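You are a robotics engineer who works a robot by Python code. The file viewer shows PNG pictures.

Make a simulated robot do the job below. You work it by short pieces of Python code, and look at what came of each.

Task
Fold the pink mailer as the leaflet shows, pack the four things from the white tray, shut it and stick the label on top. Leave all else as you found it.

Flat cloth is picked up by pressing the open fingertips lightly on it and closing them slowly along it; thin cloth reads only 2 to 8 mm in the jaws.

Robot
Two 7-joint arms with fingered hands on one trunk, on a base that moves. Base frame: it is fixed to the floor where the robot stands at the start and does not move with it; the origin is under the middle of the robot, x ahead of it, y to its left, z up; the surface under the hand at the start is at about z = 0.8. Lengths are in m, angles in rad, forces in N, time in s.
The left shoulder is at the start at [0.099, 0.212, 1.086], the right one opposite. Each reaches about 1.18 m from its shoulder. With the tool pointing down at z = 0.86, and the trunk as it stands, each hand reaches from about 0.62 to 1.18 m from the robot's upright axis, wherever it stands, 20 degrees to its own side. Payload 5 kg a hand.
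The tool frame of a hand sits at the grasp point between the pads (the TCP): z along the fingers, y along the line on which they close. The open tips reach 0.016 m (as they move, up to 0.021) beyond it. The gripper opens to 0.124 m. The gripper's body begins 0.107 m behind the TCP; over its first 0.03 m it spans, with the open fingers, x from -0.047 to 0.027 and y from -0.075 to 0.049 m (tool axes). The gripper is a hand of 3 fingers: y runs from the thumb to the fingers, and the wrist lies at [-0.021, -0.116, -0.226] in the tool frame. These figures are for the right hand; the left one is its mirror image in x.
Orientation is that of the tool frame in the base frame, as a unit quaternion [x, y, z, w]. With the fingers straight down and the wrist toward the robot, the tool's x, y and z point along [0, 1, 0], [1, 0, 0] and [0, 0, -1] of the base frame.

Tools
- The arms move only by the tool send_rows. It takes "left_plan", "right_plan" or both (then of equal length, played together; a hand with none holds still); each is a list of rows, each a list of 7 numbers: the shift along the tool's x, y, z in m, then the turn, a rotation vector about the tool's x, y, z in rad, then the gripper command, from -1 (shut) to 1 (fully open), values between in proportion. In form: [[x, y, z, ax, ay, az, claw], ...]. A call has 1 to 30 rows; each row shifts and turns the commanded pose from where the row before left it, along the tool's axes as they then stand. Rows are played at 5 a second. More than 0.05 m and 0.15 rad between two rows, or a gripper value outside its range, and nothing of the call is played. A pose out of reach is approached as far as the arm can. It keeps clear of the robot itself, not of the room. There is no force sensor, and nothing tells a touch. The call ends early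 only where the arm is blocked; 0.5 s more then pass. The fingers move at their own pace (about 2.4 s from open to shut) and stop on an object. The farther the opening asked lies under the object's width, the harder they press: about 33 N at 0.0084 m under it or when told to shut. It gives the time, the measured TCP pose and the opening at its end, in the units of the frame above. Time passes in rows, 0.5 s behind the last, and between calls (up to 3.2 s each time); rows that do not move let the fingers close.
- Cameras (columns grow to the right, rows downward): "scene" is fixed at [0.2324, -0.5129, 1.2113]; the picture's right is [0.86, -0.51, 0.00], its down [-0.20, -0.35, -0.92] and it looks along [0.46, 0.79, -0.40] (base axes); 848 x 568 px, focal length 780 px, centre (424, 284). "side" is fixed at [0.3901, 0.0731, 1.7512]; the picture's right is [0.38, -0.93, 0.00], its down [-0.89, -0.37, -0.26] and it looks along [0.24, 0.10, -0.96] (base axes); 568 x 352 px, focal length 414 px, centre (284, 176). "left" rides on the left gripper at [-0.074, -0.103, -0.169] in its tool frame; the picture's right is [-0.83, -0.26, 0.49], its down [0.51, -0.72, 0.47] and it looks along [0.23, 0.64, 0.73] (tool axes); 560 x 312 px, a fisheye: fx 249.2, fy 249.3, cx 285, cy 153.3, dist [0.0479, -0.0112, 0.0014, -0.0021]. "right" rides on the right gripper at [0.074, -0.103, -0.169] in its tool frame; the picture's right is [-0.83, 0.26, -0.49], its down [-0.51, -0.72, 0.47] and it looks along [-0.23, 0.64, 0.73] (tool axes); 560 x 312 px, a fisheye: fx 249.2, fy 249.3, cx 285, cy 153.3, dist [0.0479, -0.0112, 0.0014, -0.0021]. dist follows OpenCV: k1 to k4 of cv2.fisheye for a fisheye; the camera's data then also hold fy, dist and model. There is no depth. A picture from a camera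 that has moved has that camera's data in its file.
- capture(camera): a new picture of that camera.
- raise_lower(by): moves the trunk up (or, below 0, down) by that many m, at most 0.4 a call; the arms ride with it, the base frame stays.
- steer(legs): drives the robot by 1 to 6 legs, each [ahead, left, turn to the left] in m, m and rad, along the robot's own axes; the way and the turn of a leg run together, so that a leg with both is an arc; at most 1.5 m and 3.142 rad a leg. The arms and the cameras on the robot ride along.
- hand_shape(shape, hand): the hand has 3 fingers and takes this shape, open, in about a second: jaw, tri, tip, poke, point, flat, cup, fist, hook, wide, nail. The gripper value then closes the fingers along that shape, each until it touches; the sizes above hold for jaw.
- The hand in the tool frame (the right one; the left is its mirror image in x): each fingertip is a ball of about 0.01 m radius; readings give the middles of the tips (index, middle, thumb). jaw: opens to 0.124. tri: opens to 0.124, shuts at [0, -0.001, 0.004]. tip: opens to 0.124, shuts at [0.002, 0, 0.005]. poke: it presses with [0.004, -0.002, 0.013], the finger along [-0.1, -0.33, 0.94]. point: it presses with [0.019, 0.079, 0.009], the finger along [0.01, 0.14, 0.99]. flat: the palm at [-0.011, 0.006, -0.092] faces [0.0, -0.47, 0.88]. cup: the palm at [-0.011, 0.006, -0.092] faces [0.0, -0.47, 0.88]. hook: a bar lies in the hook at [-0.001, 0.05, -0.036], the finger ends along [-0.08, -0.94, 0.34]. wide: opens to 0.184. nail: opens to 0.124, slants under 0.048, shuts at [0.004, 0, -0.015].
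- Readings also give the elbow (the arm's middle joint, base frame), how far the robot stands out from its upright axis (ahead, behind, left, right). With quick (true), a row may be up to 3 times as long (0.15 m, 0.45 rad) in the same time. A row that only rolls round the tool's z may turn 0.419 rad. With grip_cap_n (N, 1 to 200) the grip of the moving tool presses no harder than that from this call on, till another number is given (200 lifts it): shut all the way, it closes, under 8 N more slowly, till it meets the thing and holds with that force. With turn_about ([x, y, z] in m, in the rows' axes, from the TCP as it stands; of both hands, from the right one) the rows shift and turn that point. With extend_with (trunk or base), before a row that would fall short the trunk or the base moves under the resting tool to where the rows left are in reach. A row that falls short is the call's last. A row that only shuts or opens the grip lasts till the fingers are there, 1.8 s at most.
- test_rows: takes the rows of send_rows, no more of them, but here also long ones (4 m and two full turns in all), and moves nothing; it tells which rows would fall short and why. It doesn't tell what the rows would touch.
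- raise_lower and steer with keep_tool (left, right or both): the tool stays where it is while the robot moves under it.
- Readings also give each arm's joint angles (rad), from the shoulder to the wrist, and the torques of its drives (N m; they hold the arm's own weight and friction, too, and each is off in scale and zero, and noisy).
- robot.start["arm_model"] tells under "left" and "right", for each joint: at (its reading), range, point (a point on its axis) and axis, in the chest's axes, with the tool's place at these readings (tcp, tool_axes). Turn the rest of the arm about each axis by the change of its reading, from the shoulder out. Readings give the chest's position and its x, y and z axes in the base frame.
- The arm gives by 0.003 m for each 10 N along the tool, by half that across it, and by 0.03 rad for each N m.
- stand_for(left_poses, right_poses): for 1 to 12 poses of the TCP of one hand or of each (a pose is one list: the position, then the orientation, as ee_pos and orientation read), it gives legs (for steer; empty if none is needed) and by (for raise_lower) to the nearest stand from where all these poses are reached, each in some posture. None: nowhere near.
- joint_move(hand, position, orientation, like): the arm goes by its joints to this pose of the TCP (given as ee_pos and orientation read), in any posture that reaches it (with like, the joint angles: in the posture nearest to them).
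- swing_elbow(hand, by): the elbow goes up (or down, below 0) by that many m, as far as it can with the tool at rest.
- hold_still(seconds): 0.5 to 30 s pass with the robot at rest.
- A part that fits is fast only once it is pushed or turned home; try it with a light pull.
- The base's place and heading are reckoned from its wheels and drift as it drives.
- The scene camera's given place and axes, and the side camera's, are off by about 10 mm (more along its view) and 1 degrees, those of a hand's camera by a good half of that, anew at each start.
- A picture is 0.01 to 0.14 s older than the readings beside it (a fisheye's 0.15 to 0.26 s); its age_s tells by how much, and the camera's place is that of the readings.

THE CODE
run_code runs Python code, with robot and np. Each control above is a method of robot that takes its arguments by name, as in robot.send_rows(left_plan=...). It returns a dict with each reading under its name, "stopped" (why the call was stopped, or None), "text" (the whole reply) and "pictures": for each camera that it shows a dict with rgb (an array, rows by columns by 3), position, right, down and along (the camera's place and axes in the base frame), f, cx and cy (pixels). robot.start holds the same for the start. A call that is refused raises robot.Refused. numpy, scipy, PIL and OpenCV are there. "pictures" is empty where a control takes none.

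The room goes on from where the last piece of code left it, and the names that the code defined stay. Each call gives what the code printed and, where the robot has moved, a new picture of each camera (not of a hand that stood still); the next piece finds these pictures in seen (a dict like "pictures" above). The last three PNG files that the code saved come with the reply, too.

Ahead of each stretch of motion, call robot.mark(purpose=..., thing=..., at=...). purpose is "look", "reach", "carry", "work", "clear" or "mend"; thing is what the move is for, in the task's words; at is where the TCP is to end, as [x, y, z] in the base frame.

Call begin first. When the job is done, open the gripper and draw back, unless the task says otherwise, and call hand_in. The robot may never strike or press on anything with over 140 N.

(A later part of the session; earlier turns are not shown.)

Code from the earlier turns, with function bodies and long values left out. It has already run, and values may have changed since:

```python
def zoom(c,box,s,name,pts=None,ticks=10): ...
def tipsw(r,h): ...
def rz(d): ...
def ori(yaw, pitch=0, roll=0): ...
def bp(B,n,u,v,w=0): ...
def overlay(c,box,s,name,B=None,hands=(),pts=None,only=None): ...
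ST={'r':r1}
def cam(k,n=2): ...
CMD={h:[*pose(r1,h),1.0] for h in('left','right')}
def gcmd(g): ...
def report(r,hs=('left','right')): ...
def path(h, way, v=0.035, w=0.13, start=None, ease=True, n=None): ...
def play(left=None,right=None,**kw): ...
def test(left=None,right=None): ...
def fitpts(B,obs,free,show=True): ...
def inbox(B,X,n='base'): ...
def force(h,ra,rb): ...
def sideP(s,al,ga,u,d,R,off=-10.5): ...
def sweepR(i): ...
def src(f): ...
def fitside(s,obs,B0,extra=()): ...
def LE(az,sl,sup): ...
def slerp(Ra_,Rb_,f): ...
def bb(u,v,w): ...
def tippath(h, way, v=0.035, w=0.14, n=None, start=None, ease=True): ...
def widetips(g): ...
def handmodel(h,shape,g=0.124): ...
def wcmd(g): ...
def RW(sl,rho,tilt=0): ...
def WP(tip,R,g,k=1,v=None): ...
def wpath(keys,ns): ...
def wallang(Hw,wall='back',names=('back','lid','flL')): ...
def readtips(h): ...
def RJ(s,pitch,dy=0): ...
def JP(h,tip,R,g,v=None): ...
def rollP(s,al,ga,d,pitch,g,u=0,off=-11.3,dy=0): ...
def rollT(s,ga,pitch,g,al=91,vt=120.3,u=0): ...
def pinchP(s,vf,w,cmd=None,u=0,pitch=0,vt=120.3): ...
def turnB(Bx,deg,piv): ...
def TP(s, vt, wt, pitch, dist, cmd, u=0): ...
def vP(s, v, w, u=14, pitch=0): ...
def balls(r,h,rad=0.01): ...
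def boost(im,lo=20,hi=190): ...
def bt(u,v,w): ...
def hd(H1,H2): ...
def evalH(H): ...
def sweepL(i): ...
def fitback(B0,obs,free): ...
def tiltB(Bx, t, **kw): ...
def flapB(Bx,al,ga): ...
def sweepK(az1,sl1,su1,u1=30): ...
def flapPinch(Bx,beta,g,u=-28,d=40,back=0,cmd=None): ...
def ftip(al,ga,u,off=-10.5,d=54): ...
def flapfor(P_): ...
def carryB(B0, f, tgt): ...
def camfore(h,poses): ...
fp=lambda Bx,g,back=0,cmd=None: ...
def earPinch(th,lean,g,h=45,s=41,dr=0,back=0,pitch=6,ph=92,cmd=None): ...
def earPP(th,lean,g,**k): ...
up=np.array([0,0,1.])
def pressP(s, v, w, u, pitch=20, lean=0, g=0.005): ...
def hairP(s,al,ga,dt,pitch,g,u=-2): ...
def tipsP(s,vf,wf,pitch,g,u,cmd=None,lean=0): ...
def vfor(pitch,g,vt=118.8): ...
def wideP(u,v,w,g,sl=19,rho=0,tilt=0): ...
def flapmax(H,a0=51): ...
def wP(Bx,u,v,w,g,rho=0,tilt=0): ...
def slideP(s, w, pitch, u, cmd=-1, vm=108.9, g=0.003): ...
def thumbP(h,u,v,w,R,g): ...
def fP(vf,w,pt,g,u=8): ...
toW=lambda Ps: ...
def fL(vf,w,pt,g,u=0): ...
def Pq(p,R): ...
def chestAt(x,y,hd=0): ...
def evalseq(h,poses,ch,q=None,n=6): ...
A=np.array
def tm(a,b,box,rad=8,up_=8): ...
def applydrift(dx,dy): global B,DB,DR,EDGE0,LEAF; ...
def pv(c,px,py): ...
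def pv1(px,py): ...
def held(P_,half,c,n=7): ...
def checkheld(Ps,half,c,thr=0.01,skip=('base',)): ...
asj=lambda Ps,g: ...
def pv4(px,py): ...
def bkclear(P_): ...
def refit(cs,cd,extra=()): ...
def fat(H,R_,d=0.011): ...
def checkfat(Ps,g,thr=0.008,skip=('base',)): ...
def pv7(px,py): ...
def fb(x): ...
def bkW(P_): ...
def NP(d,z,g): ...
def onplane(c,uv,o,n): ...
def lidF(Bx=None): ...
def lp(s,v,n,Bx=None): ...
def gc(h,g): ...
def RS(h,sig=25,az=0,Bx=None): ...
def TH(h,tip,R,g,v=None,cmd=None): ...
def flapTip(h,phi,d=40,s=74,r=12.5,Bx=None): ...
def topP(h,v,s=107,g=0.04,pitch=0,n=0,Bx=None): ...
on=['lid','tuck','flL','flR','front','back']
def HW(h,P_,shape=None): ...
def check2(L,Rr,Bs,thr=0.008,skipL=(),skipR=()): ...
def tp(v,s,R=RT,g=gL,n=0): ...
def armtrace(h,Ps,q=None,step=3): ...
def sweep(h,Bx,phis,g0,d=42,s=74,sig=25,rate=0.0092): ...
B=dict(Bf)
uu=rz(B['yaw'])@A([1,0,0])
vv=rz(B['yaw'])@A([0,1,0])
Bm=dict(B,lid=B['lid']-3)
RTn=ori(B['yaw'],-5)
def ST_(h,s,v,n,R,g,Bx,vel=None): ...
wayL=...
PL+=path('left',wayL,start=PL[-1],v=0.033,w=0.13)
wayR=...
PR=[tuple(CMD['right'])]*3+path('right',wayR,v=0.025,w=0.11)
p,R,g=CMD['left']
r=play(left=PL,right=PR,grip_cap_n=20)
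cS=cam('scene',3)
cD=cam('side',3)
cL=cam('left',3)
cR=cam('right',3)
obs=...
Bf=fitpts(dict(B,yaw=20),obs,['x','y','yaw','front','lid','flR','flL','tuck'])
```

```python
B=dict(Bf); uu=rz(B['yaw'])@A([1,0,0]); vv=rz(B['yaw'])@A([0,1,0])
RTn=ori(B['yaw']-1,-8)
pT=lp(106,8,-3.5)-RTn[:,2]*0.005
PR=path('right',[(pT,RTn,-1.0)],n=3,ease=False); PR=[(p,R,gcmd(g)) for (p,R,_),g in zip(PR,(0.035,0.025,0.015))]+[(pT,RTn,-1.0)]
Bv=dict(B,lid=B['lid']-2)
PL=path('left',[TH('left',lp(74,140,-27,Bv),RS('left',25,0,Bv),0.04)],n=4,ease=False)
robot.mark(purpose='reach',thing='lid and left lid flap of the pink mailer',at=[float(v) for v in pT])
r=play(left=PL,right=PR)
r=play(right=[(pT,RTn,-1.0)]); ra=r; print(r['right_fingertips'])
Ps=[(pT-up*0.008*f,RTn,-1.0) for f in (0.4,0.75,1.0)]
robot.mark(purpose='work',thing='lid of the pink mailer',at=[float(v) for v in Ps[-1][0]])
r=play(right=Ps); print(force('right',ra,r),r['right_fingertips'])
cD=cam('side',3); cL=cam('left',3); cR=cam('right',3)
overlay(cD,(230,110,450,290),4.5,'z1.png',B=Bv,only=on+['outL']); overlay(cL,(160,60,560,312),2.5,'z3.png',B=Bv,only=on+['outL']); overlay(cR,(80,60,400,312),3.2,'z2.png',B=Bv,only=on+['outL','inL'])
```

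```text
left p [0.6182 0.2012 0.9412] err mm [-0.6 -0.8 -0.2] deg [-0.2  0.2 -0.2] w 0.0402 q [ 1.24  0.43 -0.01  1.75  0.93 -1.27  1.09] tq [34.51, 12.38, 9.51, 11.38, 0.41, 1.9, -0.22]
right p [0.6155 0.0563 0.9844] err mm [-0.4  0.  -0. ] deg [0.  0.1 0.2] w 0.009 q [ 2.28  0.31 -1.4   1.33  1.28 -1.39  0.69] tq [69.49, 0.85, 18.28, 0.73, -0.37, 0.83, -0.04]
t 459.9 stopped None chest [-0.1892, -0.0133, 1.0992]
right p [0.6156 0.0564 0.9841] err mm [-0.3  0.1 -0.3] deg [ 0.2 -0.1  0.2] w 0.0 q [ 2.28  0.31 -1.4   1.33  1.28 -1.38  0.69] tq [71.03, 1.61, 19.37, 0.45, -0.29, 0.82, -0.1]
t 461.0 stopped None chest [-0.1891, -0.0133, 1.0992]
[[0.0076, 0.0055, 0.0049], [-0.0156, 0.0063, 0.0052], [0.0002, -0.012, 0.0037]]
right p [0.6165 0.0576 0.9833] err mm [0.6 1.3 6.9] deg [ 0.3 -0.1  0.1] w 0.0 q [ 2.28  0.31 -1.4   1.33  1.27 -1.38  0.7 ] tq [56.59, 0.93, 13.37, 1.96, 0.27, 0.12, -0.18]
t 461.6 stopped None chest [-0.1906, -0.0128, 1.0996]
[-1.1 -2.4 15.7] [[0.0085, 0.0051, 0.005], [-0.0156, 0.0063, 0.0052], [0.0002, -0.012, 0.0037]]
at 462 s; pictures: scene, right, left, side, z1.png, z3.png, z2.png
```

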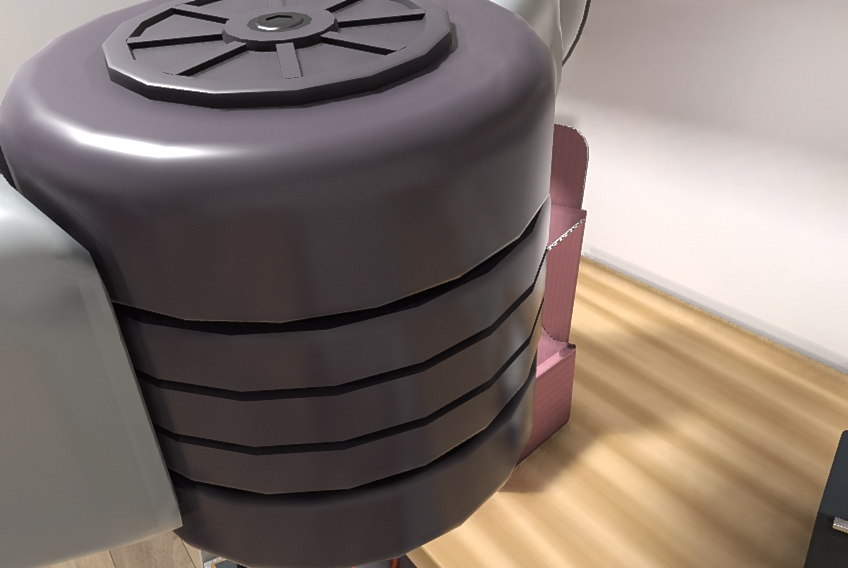

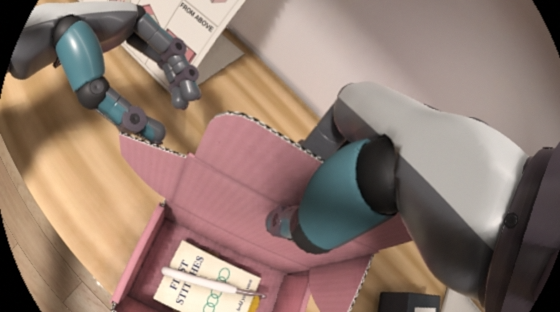

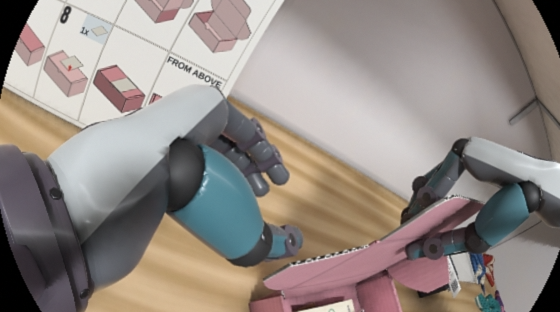

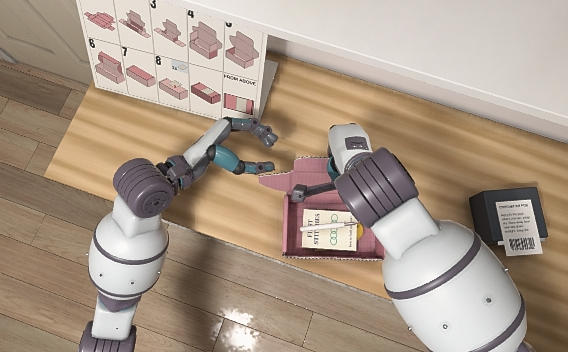

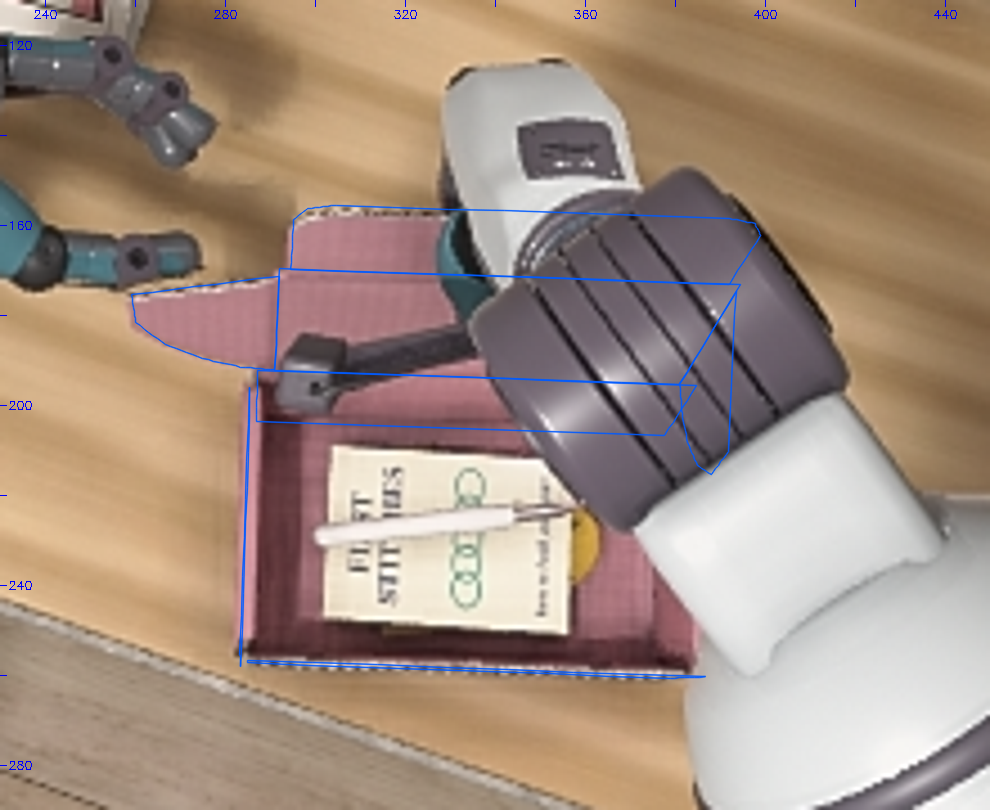

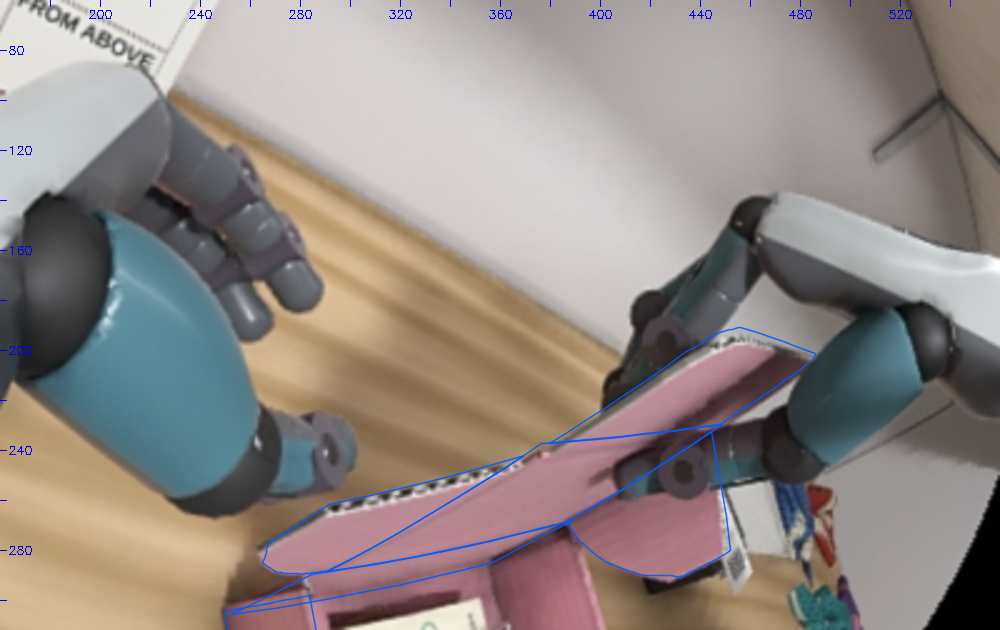

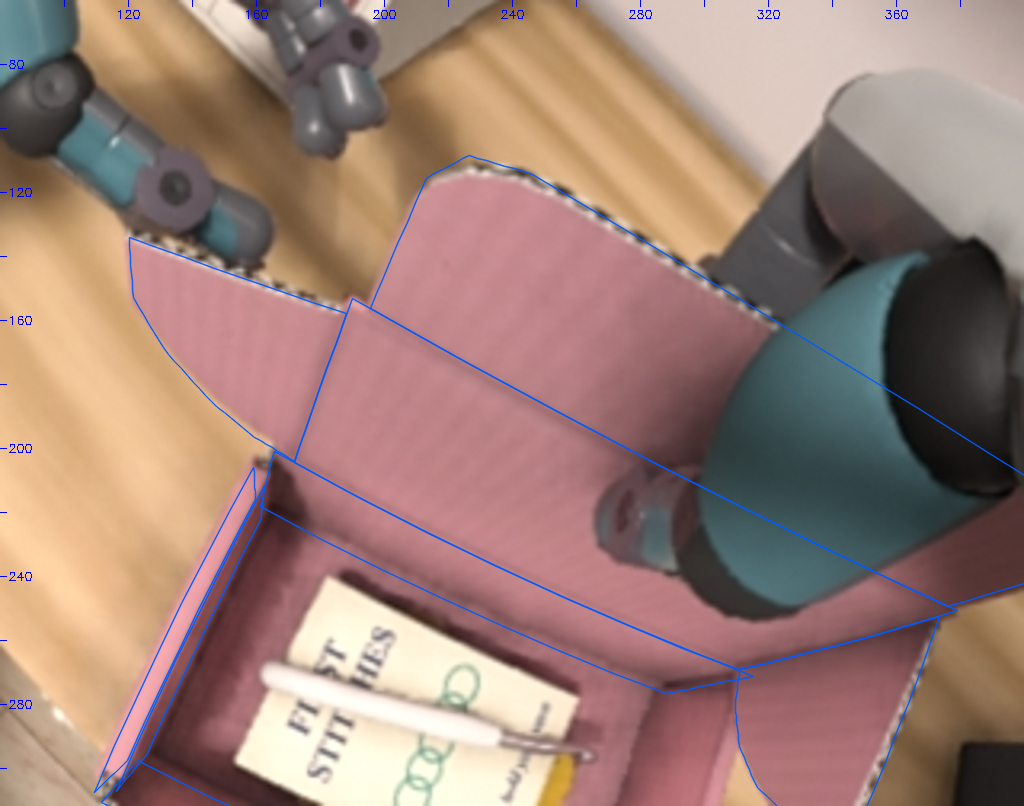

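```python
Bv=dict(B,lid=B['lid']-1.5)
PL1,Bs,g=sweep('left',Bv,[-6,8,22,36,50,64,79,94,110,125,138,149,157,161],0.040,d=44)
check2(PL1,None,Bs,thr=0.003)
robot.mark(purpose='work',thing='left lid flap of the pink mailer',at=[float(v) for v in PL1[-1][0]])
rb=ST['r']
r=play(left=PL1,grip_cap_n=12)
print(force('right',ra,r),force('left',rb,r),r['left_fingertips'],r['right_fingertips'])
print(inbox(Bv,tipsw(r,'left'),'lid')-[134.7,0,0])
cD=cam('side',3); cL=cam('left',3); cR=cam('right',3)
overlay(cL,(160,60,560,312),2.5,'z3.png',B=Bs[-1],only=on+['outL']); overlay(cR,(80,60,400,312),3.2,'z2.png',B=Bs[-1],only=on+['outL','inL'])
```

```text
left 14 {'thumb/flL': (-0.6, 1), 'index/lid': (0.5, 10), 'middle/lid': (1.4, 10)}
   q range [ 1.17  0.37 -0.13  1.78  0.78 -1.3   1.1 ] [ 1.22  0.44 -0.01  1.94  0.92 -1.27  1.26]
right 14 {'index/lid': (-0.1, 0), 'middle/lid': (0.5, 0), 'thumb/lid': (-2.8, 0)}
   q range [ 2.27  0.31 -1.41  1.33  1.27 -1.38  0.69] [ 2.27  0.31 -1.4   1.33  1.28 -1.38  0.69]
camfore 112 112
left p [0.5854 0.1068 0.9491] err mm [-0.5  2.6 -1.5] deg [-0.3  0.1 -0.4] w 0.0197 q [ 1.22  0.35 -0.1   1.9   0.78 -1.29  1.23] tq [33.95, 5.24, 6.96, 12.68, 1.04, 2.64, -0.14]
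t 464.9 stopped None chest [-0.1899, -0.0135, 1.1003]
[-1.2 -4.4  2.8] [-5.2  8.  -0.1] [[-0.008, 0.0138, 0.0028], [0.0147, 0.0172, 0.0038], [-0.0004, -0.0068, 0.0004]] [[0.0088, 0.0005, 0.0028], [-0.0167, 0.0098, 0.0061], [-0.0039, -0.014, 0.0025]]
[[ 80.5416  59.8547  -7.7818]
 [ 59.5093  68.4559 -11.175 ]
 [ 74.7219  65.3782  12.7974]]
at 465 s; pictures: scene, right, left, side, z3.png, z2.png
```

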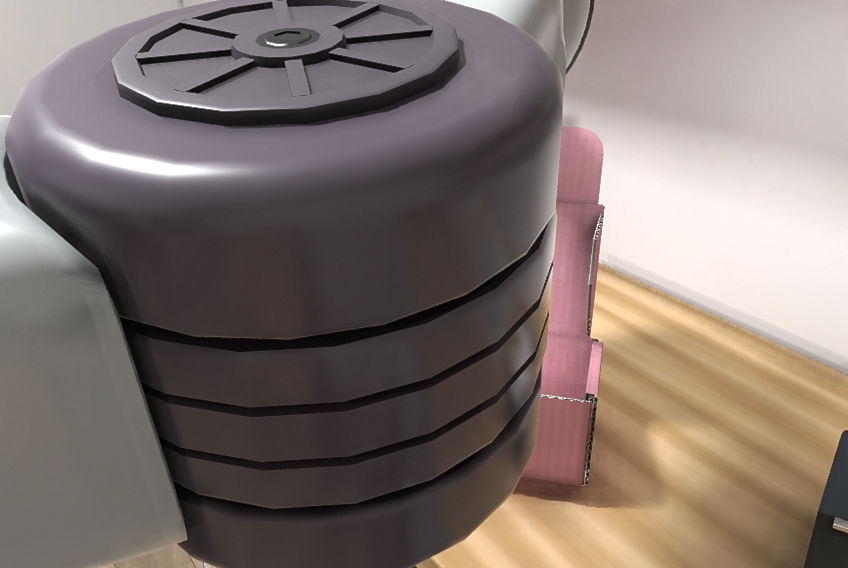

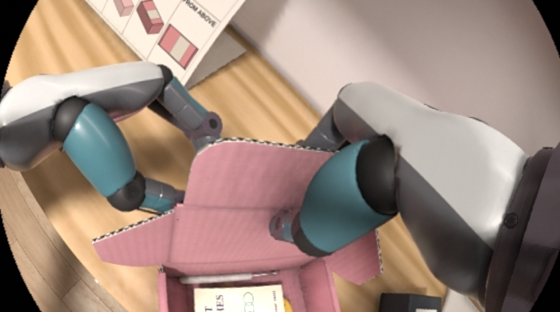

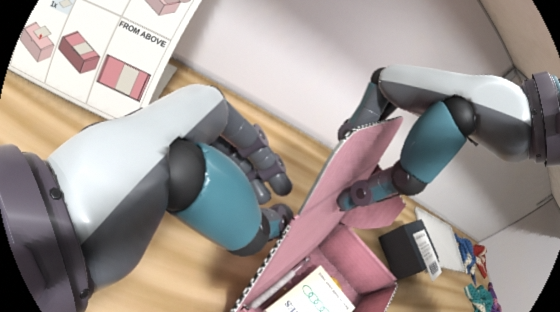

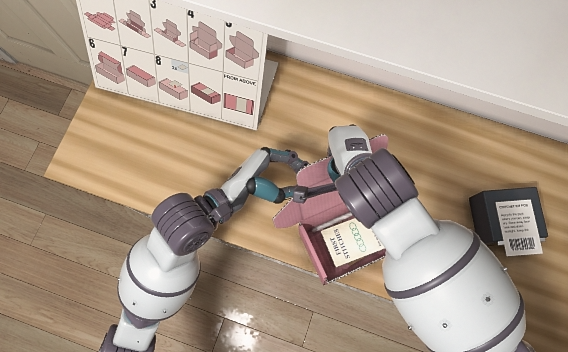

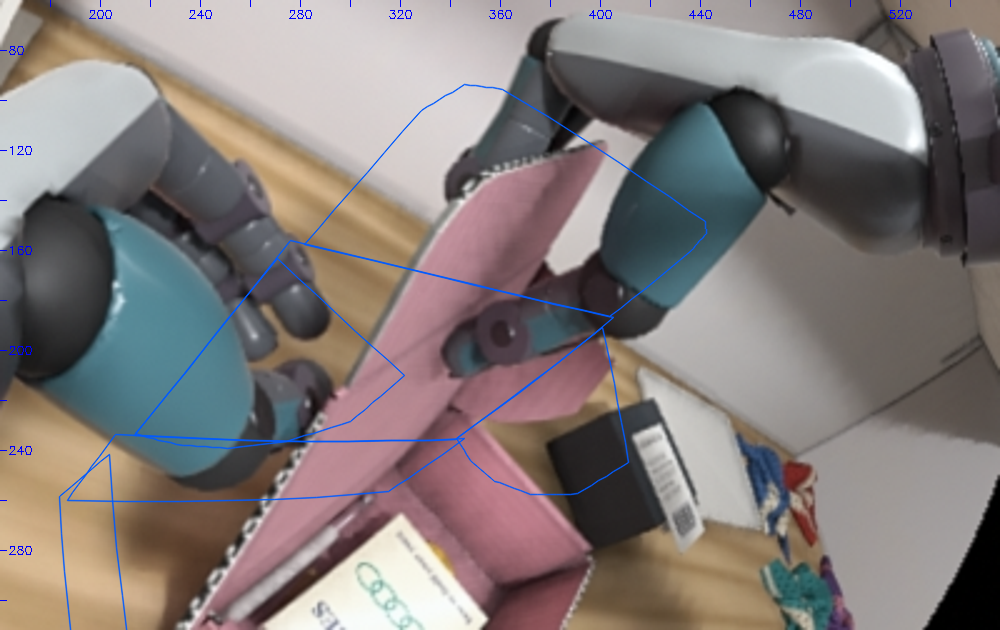

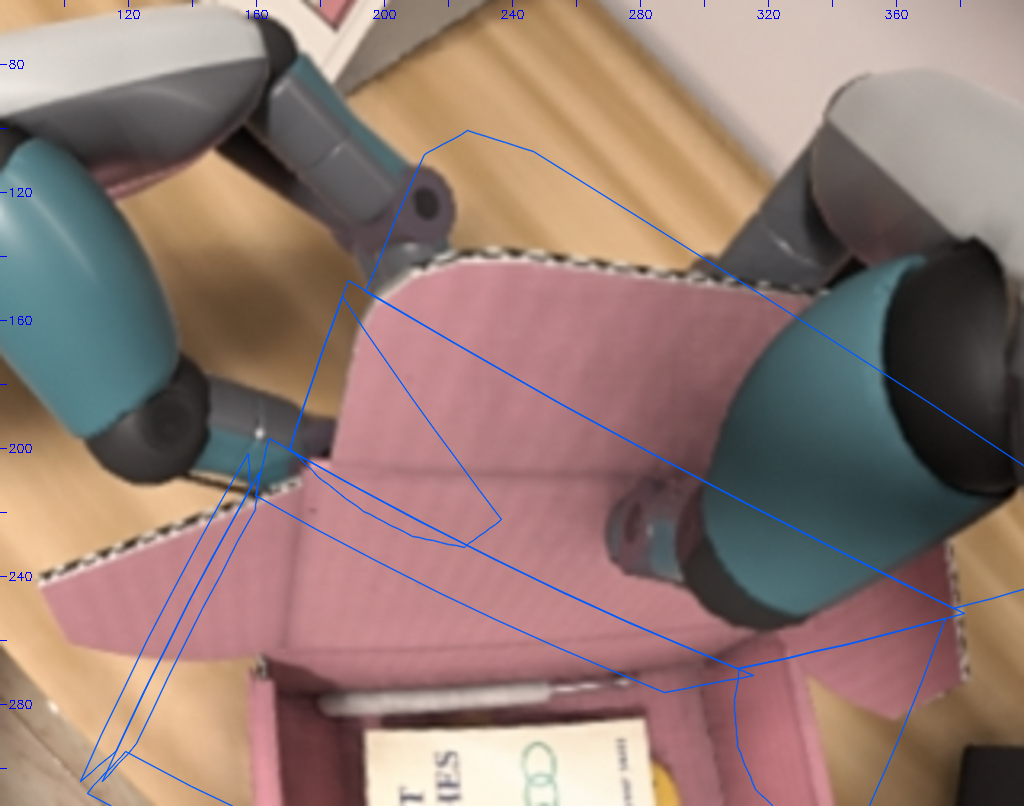

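```python
report(r); print(r['text'])
cS=cam('scene',3)
zoom(cD,(250,120,420,300),5.5,'z1.png'); zoom(cS,(490,110,650,520),2.5,'z2.png'); zoom(cL,(220,100,470,312),4,'z3.png')
```

```text
left p [0.5854 0.1068 0.9491] err mm [-0.5  2.6 -1.5] deg [-0.3  0.1 -0.4] w 0.0197 q [ 1.22  0.35 -0.1   1.9   0.78 -1.29  1.23] tq [33.95, 5.24, 6.96, 12.68, 1.04, 2.64, -0.14]
right p [0.6164 0.0547 0.9776] err mm [ 0.5 -1.6  1.2] deg [-0.  -0.   0.8] w 0.0 q [ 2.27  0.32 -1.4   1.34  1.28 -1.38  0.68] tq [67.34, -3.06, 20.54, 1.46, 0.0, 1.44, 0.45]
t 464.9 stopped None chest [-0.1899, -0.0135, 1.1003]
time: 464.9
left_ee_pos: [0.5854, 0.1068, 0.9491]
left_orientation: [0.455, 0.707, -0.358, 0.405]
left_grip_width: 0.0197
left_shape: wide
left_fingertips: [[-0.008, 0.0138, 0.0028], [0.0147, 0.0172, 0.0038], [-0.0004, -0.0068, 0.0004]]
left_joint angles: [1.215, 0.346, -0.105, 1.902, 0.785, -1.292, 1.232]
left_joint torques: [33.95, 5.24, 6.96, 12.68, 1.04, 2.64, -0.14]
left_elbow: [0.1076, 0.353, 0.7305]
right_ee_pos: [0.6164, 0.0547, 0.9776]
right_orientation: [0.575, 0.815, -0.057, -0.04]
right_grip_width: 0.0
right_shape: jaw
right_fingertips: [[0.0088, 0.0005, 0.0028], [-0.0167, 0.0098, 0.0061], [-0.0039, -0.014, 0.0025]]
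right_joint angles: [2.272, 0.316, -1.4, 1.337, 1.276, -1.379, 0.681]
right_joint torques: [67.34, -3.06, 20.54, 1.46, 0.0, 1.44, 0.45]
right_elbow: [0.2901, -0.3427, 1.1267]
left joints allow a turn about the tool's z of: [3.84, -1.92]
trunk travel left (down, up): [-0.276, 0.288]
robot x, y, heading: [-0.2698, -0.0132, -0.0]
stands out: [0.96, 0.297, 0.449, 0.413]
chest position: [-0.1899, -0.0135, 1.1003]
chest axes: [[0.8079, -0.0057, -0.5893], [0.007, 1.0, 0.0], [0.5893, -0.0041, 0.8079]]
at 465 s; pictures: z1.png, z2.png, z3.png
```

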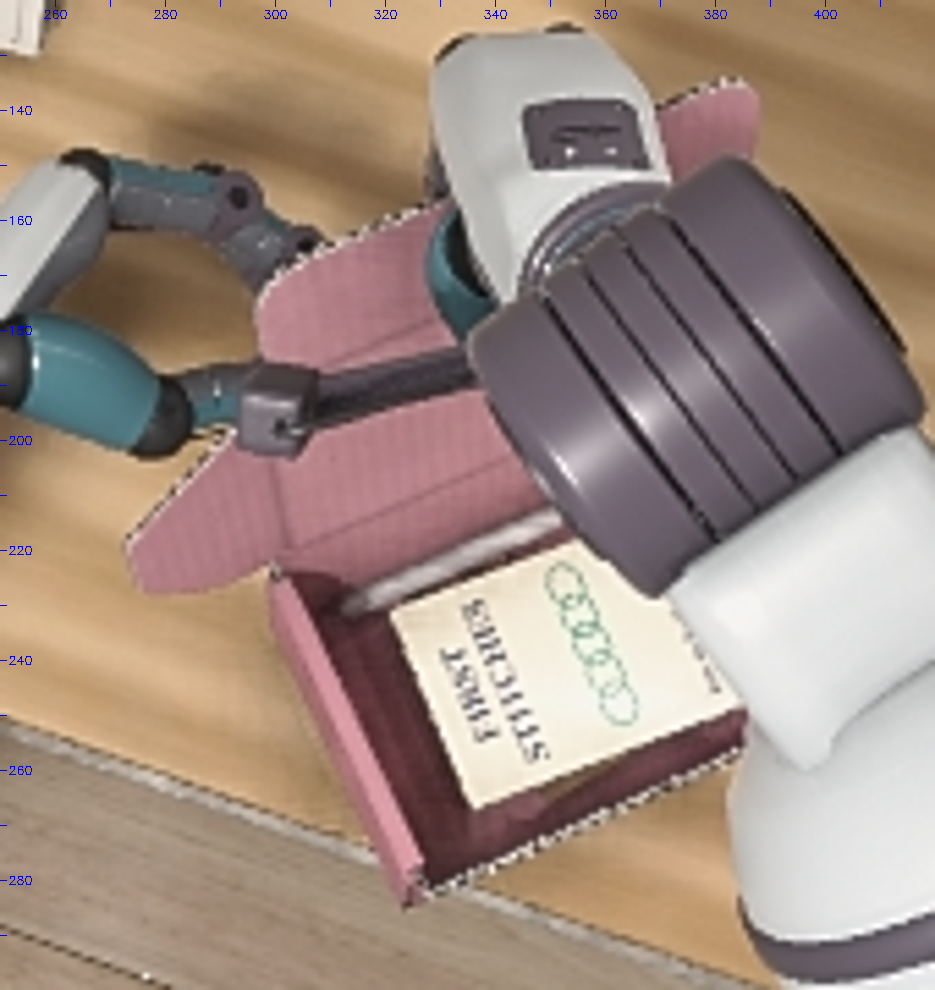

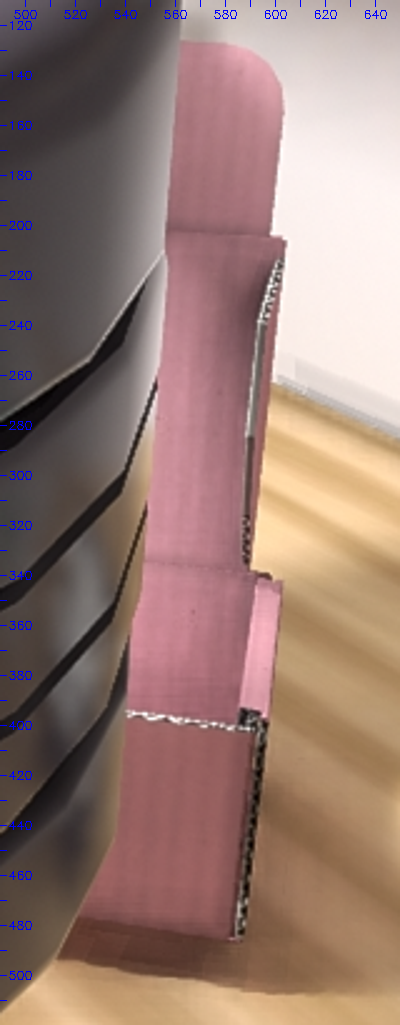

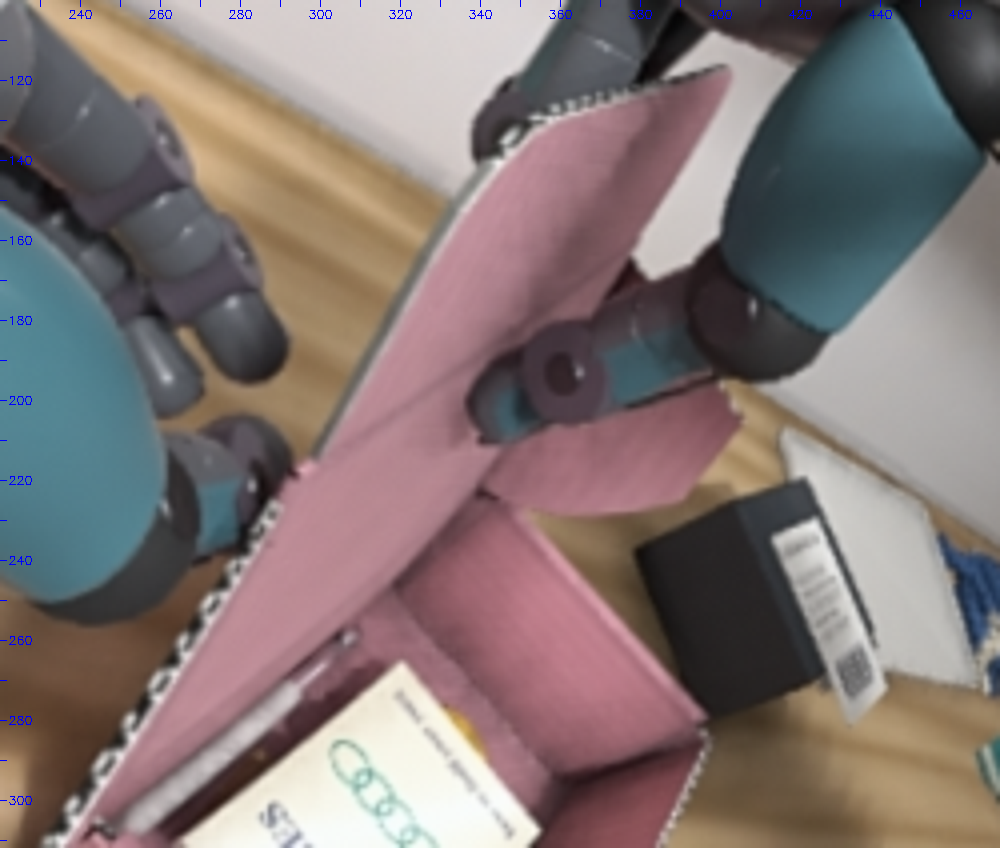

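```python
obs=[(cS,'base',(-61.3,-108.5),(586,486)),(cS,'front',(-134.5,-105),(591,402)),(cS,'back',(134.7,-105),(598,339.5)),(cS,'lid',(253.5,-96.7),(604,206)),(cS,'flR',(224,-160.5),(594.5,237)),(cD,'flL',(224,160.5),(273,219)),(cD,'front',(-134.5,105),(324.5,284.5)),(cD,'back',(134.7,105),(299.5,222.5)),(cD,'tuck',(316,-87),(386,135.5)),(cR,'flL',(224,160.5),(93,240.5)),(cR,'lid',(253.5,96.7),(175,203)),(cR,'back',(134.7,105),(161,264.5)),(cR,'flR',(224,-160.5),(381,271)),(cL,'lid',(253.5,96.7),(294,215)),(cL,'front',(-134.5,-105),(397,284))]
Bt=fitpts(dict(B,yaw=48,x=0.55,y=-0.01),obs,['x','y','z','rx','ry','yaw','front','back','lid','flR','flL','tuck'])
print([np.round(bp(Bt,'base',u,v),3) for u,v in((-61,-108),(-61,108),(61,-108),(61,108))])
print(inbox(Bt,tipsw(r,'left'),'lid')-[134.7,0,0],inbox(Bt,tipsw(r,'right'),'lid')-[134.7,0,0]); print(lidF(Bt)[0],np.degrees(np.arccos(lidF(Bt)[0][2])))
overlay(cD,(250,120,420,300),5.5,'z1.png',B=Bt,only=on+['outL','base']); overlay(cS,(490,110,650,520),2.5,'z2.png',B=Bt,only=on+['outR','base'])
```

```text
{'x': 0.5387, 'y': -0.0342, 'z': 0.8106, 'rx': 0.6, 'ry': 8.1, 'yaw': 45.8, 'front': 83.9, 'back': 87.5, 'lid': -11.6, 'flR': 93.1, 'flL': 18.2, 'tuck': 6.8} res [1.6 1.4 1.5 0.9 0.7 1.1 4.2 1.  1.  3.  1.4 1.8 3.9 2.6 1.1]
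[array([ 0.574, -0.153,  0.818]), array([ 0.419, -0.002,  0.82 ]), array([ 0.658, -0.066,  0.801]), array([0.503, 0.084, 0.803])]
[[ 99.0685  54.6026 -35.0794]
 [ 80.8727  61.8681 -47.0785]
 [ 89.8834  68.8166 -20.8851]] [[111.0379  15.882   -6.2861]
 [105.7992 -10.9086  -4.7213]
 [106.2733  10.8466  11.7021]]
[0.2699 0.2635 0.9261] 22.16357500706982
at 465 s; pictures: z1.png, z2.png
```

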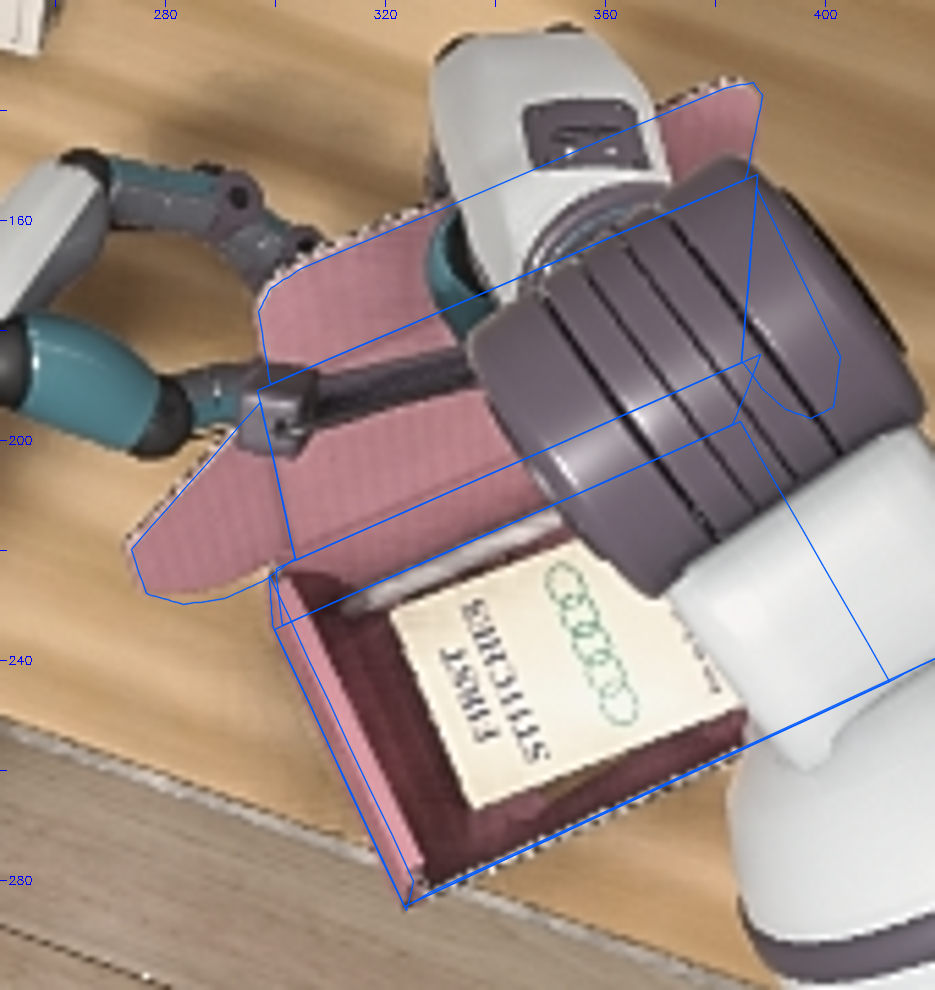

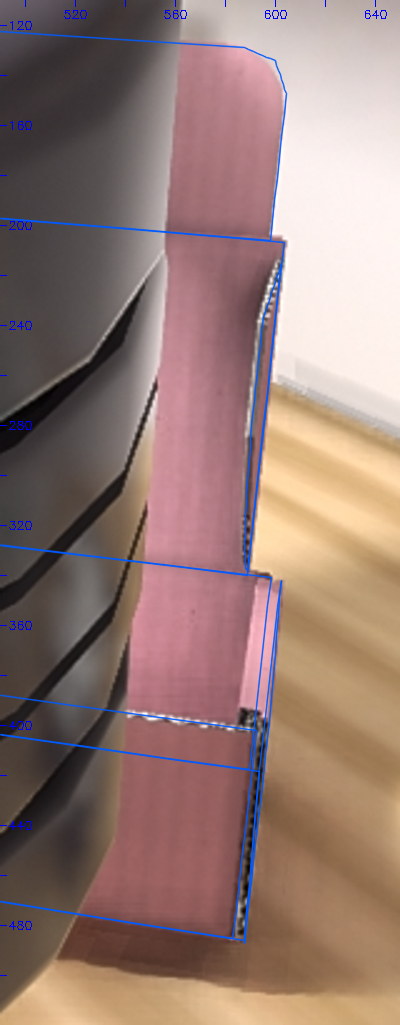

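```python
RLn=RS('left',25,0,Bv)
way=[TH('left',lp(76,100,-12,Bv),RLn,0.025),TH('left',lp(74,146,-34,Bv),RLn,0.04)]
PL=path('left',way,v=0.018)
R5=ori(B['yaw']-3,-6)
PR=path('right',[(pT+up*0.0015,R5,-1.0)],n=len(PL)-1,ease=False)
print(len(PL))
robot.mark(purpose='mend',thing='pink mailer',at=[float(v) for v in PL[-1][0]])
r=play(left=PL,right=PR,grip_cap_n=200)
print(force('right',ra,r),r['right_fingertips'])
cD=cam('side',3); cL=cam('left',3); cR=cam('right',3); cS=cam('scene',2)
overlay(cD,(230,110,450,290),4.5,'z1.png',B=Bv,only=on+['outL']); overlay(cL,(160,60,560,312),2.5,'z3.png',B=Bv,only=on+['outL']); overlay(cR,(80,60,400,312),3.2,'z2.png',B=Bv,only=on+['outL','inL'])
```

```text
8
left p [0.6218 0.21   0.9401] err mm [-0.9  0.2 -0.9] deg [-0.2  0.  -0.1] w 0.0379 q [ 1.24  0.44 -0.01  1.74  0.95 -1.25  1.06] tq [33.79, 12.7, 9.53, 11.94, 0.31, 2.03, -0.16]
right p [0.6155 0.0565 0.9849] err mm [-0.4  0.2 -1. ] deg [0.3 0.4 0.1] w 0.0 q [ 2.28  0.32 -1.4   1.37  1.24 -1.38  0.75] tq [69.77, 1.16, 20.03, -1.24, -0.61, 0.64, -0.02]
t 467.1 stopped None chest [-0.1899, -0.0136, 1.1003]
[-1.2  0.7  0.7] [[0.0065, 0.0026, 0.0038], [-0.0191, 0.0063, 0.0041], [-0.0018, -0.0122, 0.0032]]
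at 467 s; pictures: scene, right, left, side, z1.png, z3.png, z2.png
```

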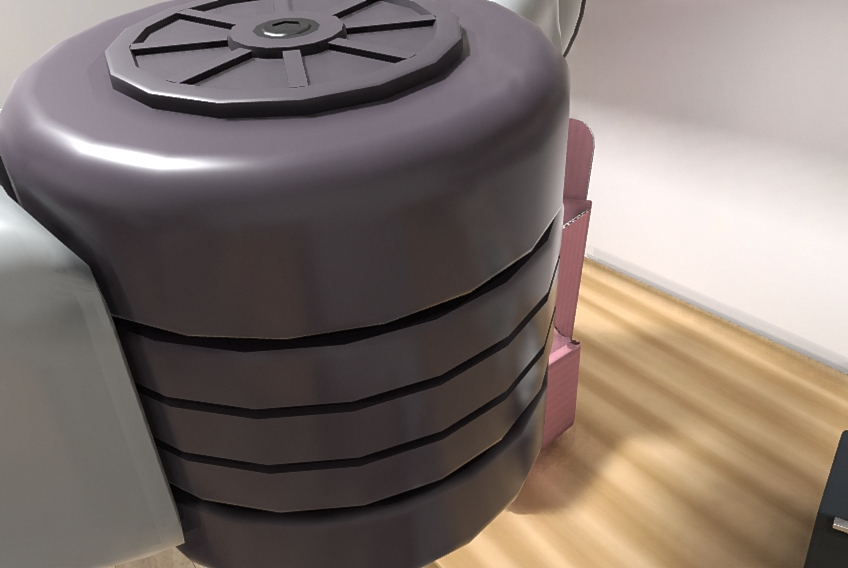

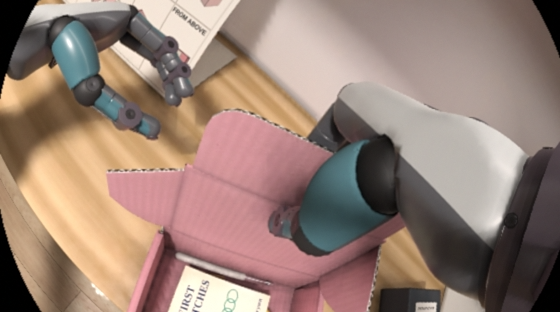

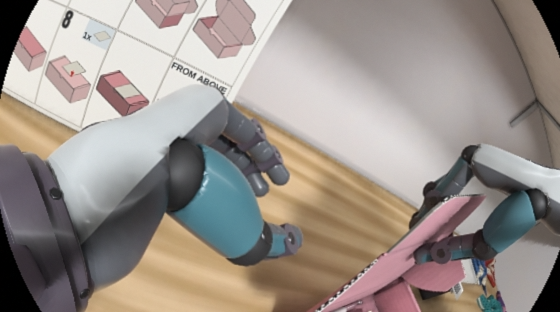

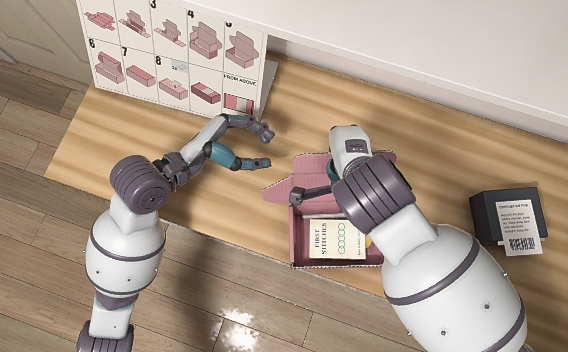

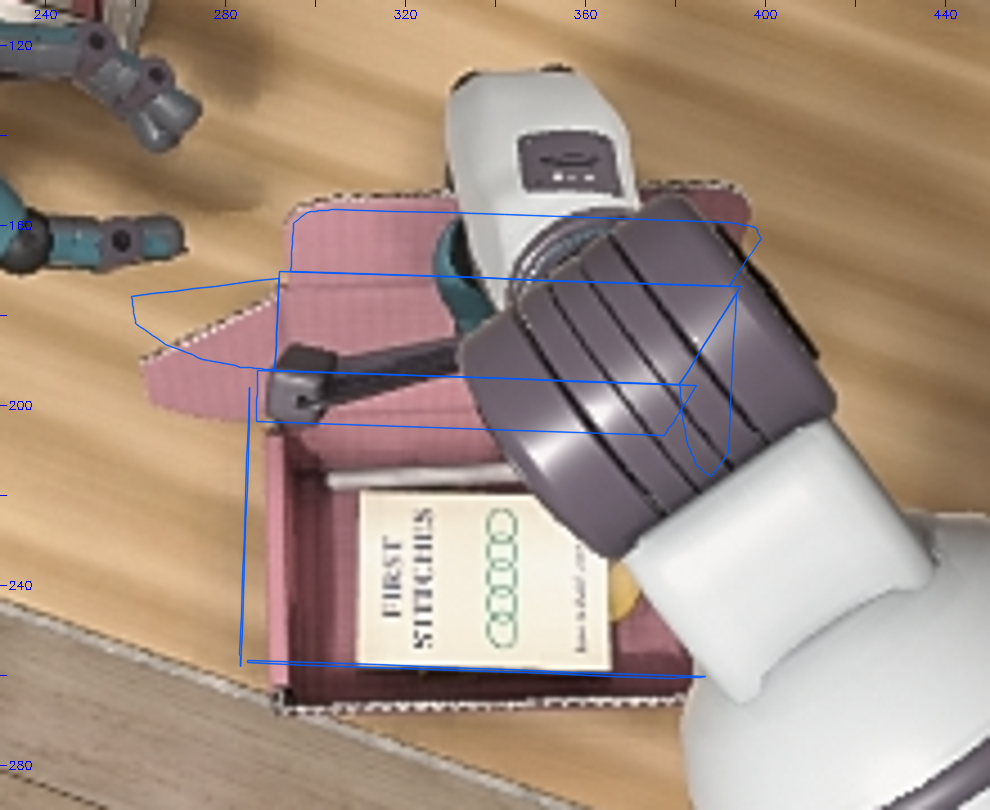

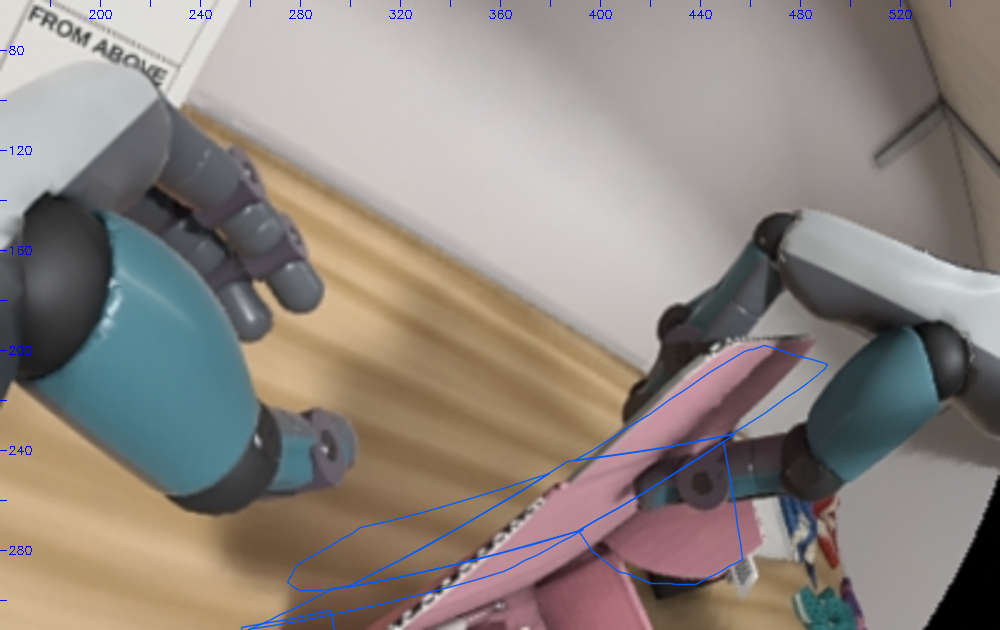

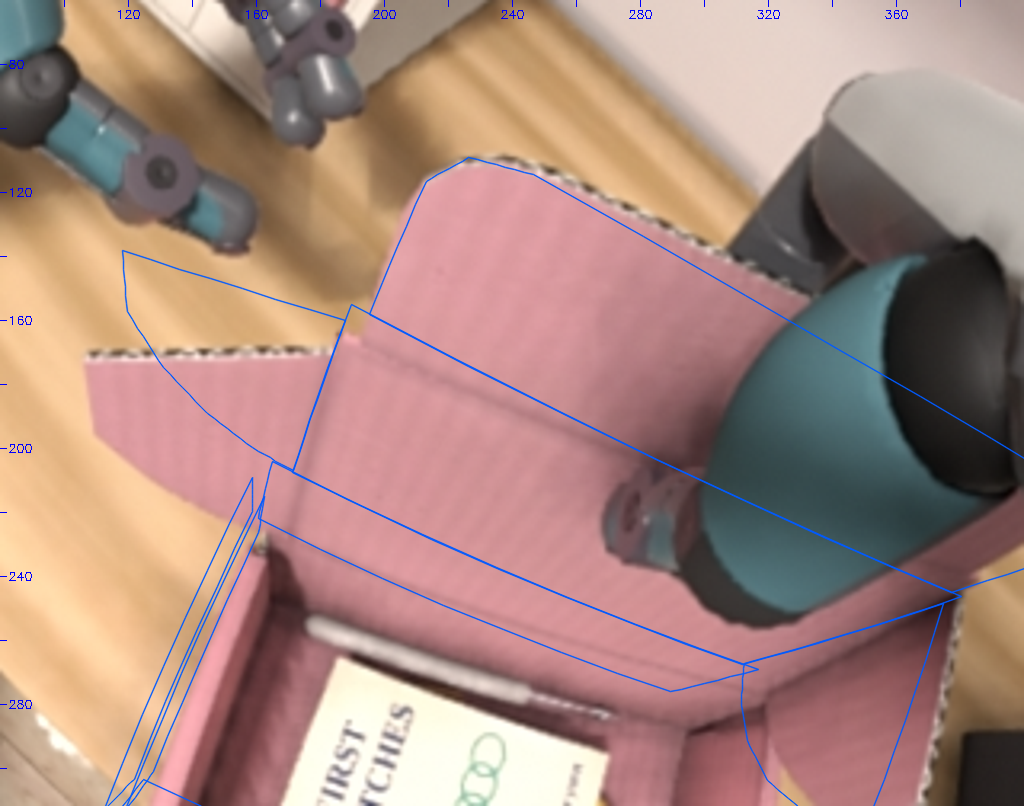

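```python
obs=[(cS,'base',(61.3,-108.5),(574,424.5)),(cS,'back',(134.7,-105),(577,341)),(cS,'lid',(253.5,-96.7),(591,201)),(cD,'flL',(224,160.5),(261,190)),(cD,'front',(-134.5,105),(291.5,268.5)),(cD,'back',(134.7,105),(290,203)),(cD,'tuck',(316,-87),(395,152)),(cD,'tuck',(316,87),(295.5,156)),(cD,'lid',(253.5,96.7),(291,174.5)),(cR,'flL',(224,160.5),(106.5,171)),(cR,'lid',(253.5,96.7),(185.5,164)),(cR,'back',(134.7,105),(161.5,227)),(cR,'base',(61.3,-101),(294,288)),(cR,'base',(61.3,101),(164.5,248)),(cL,'lid',(253.5,96.7),(381,253)),(cL,'flR',(224,-160.5),(463,257))]
Bt=fitpts(dict(B,yaw=23,x=0.53,y=0.0),obs,['x','y','z','rx','ry','yaw','front','back','lid','flR','flL','tuck'])
print([np.round(bp(Bt,'base',u,v),3) for u,v in((-61,-108),(-61,108),(61,-108),(61,108))])
print(inbox(Bt,tipsw(r,'left'),'lid')-[134.7,0,0],inbox(Bt,tipsw(r,'right'),'lid')-[134.7,0,0]); print(np.degrees(np.arccos(lidF(Bt)[0][2])))
overlay(cD,(250,120,420,300),5.5,'z1.png',B=Bt,only=on+['outL','base']); overlay(cS,(490,110,650,520),2.5,'z2.png',B=Bt,only=on+['outR','base']); overlay(cR,(80,60,400,312),3.2,'z3.png',B=Bt,only=on+['outL','base'])
```

```text
{'x': 0.5347, 'y': 0.003, 'z': 0.8477, 'rx': -3.7, 'ry': 41.5, 'yaw': 23.8, 'front': 22.9, 'back': 118.5, 'lid': -4.1, 'flR': 41.8, 'flL': 15.0, 'tuck': 4.3} res [1.6 2.7 1.4 0.4 0.  0.9 0.9 0.9 1.  1.5 1.3 1.2 1.7 1.2 0.7 4. ]
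[array([ 0.535, -0.112,  0.895]), array([0.448, 0.086, 0.881]), array([ 0.621, -0.08 ,  0.814]), array([0.534, 0.118, 0.8  ])]
[[ 106.143   137.6013 -102.5833]
 [  85.9513  149.5692 -106.553 ]
 [  90.9054  146.9425  -45.1314]] [[109.4704  14.0395  -3.979 ]
 [107.2319 -11.6998  -5.2506]
 [106.5652   7.4127  11.3812]]
17.47177765572733
at 467 s; pictures: z1.png, z2.png, z3.png
```

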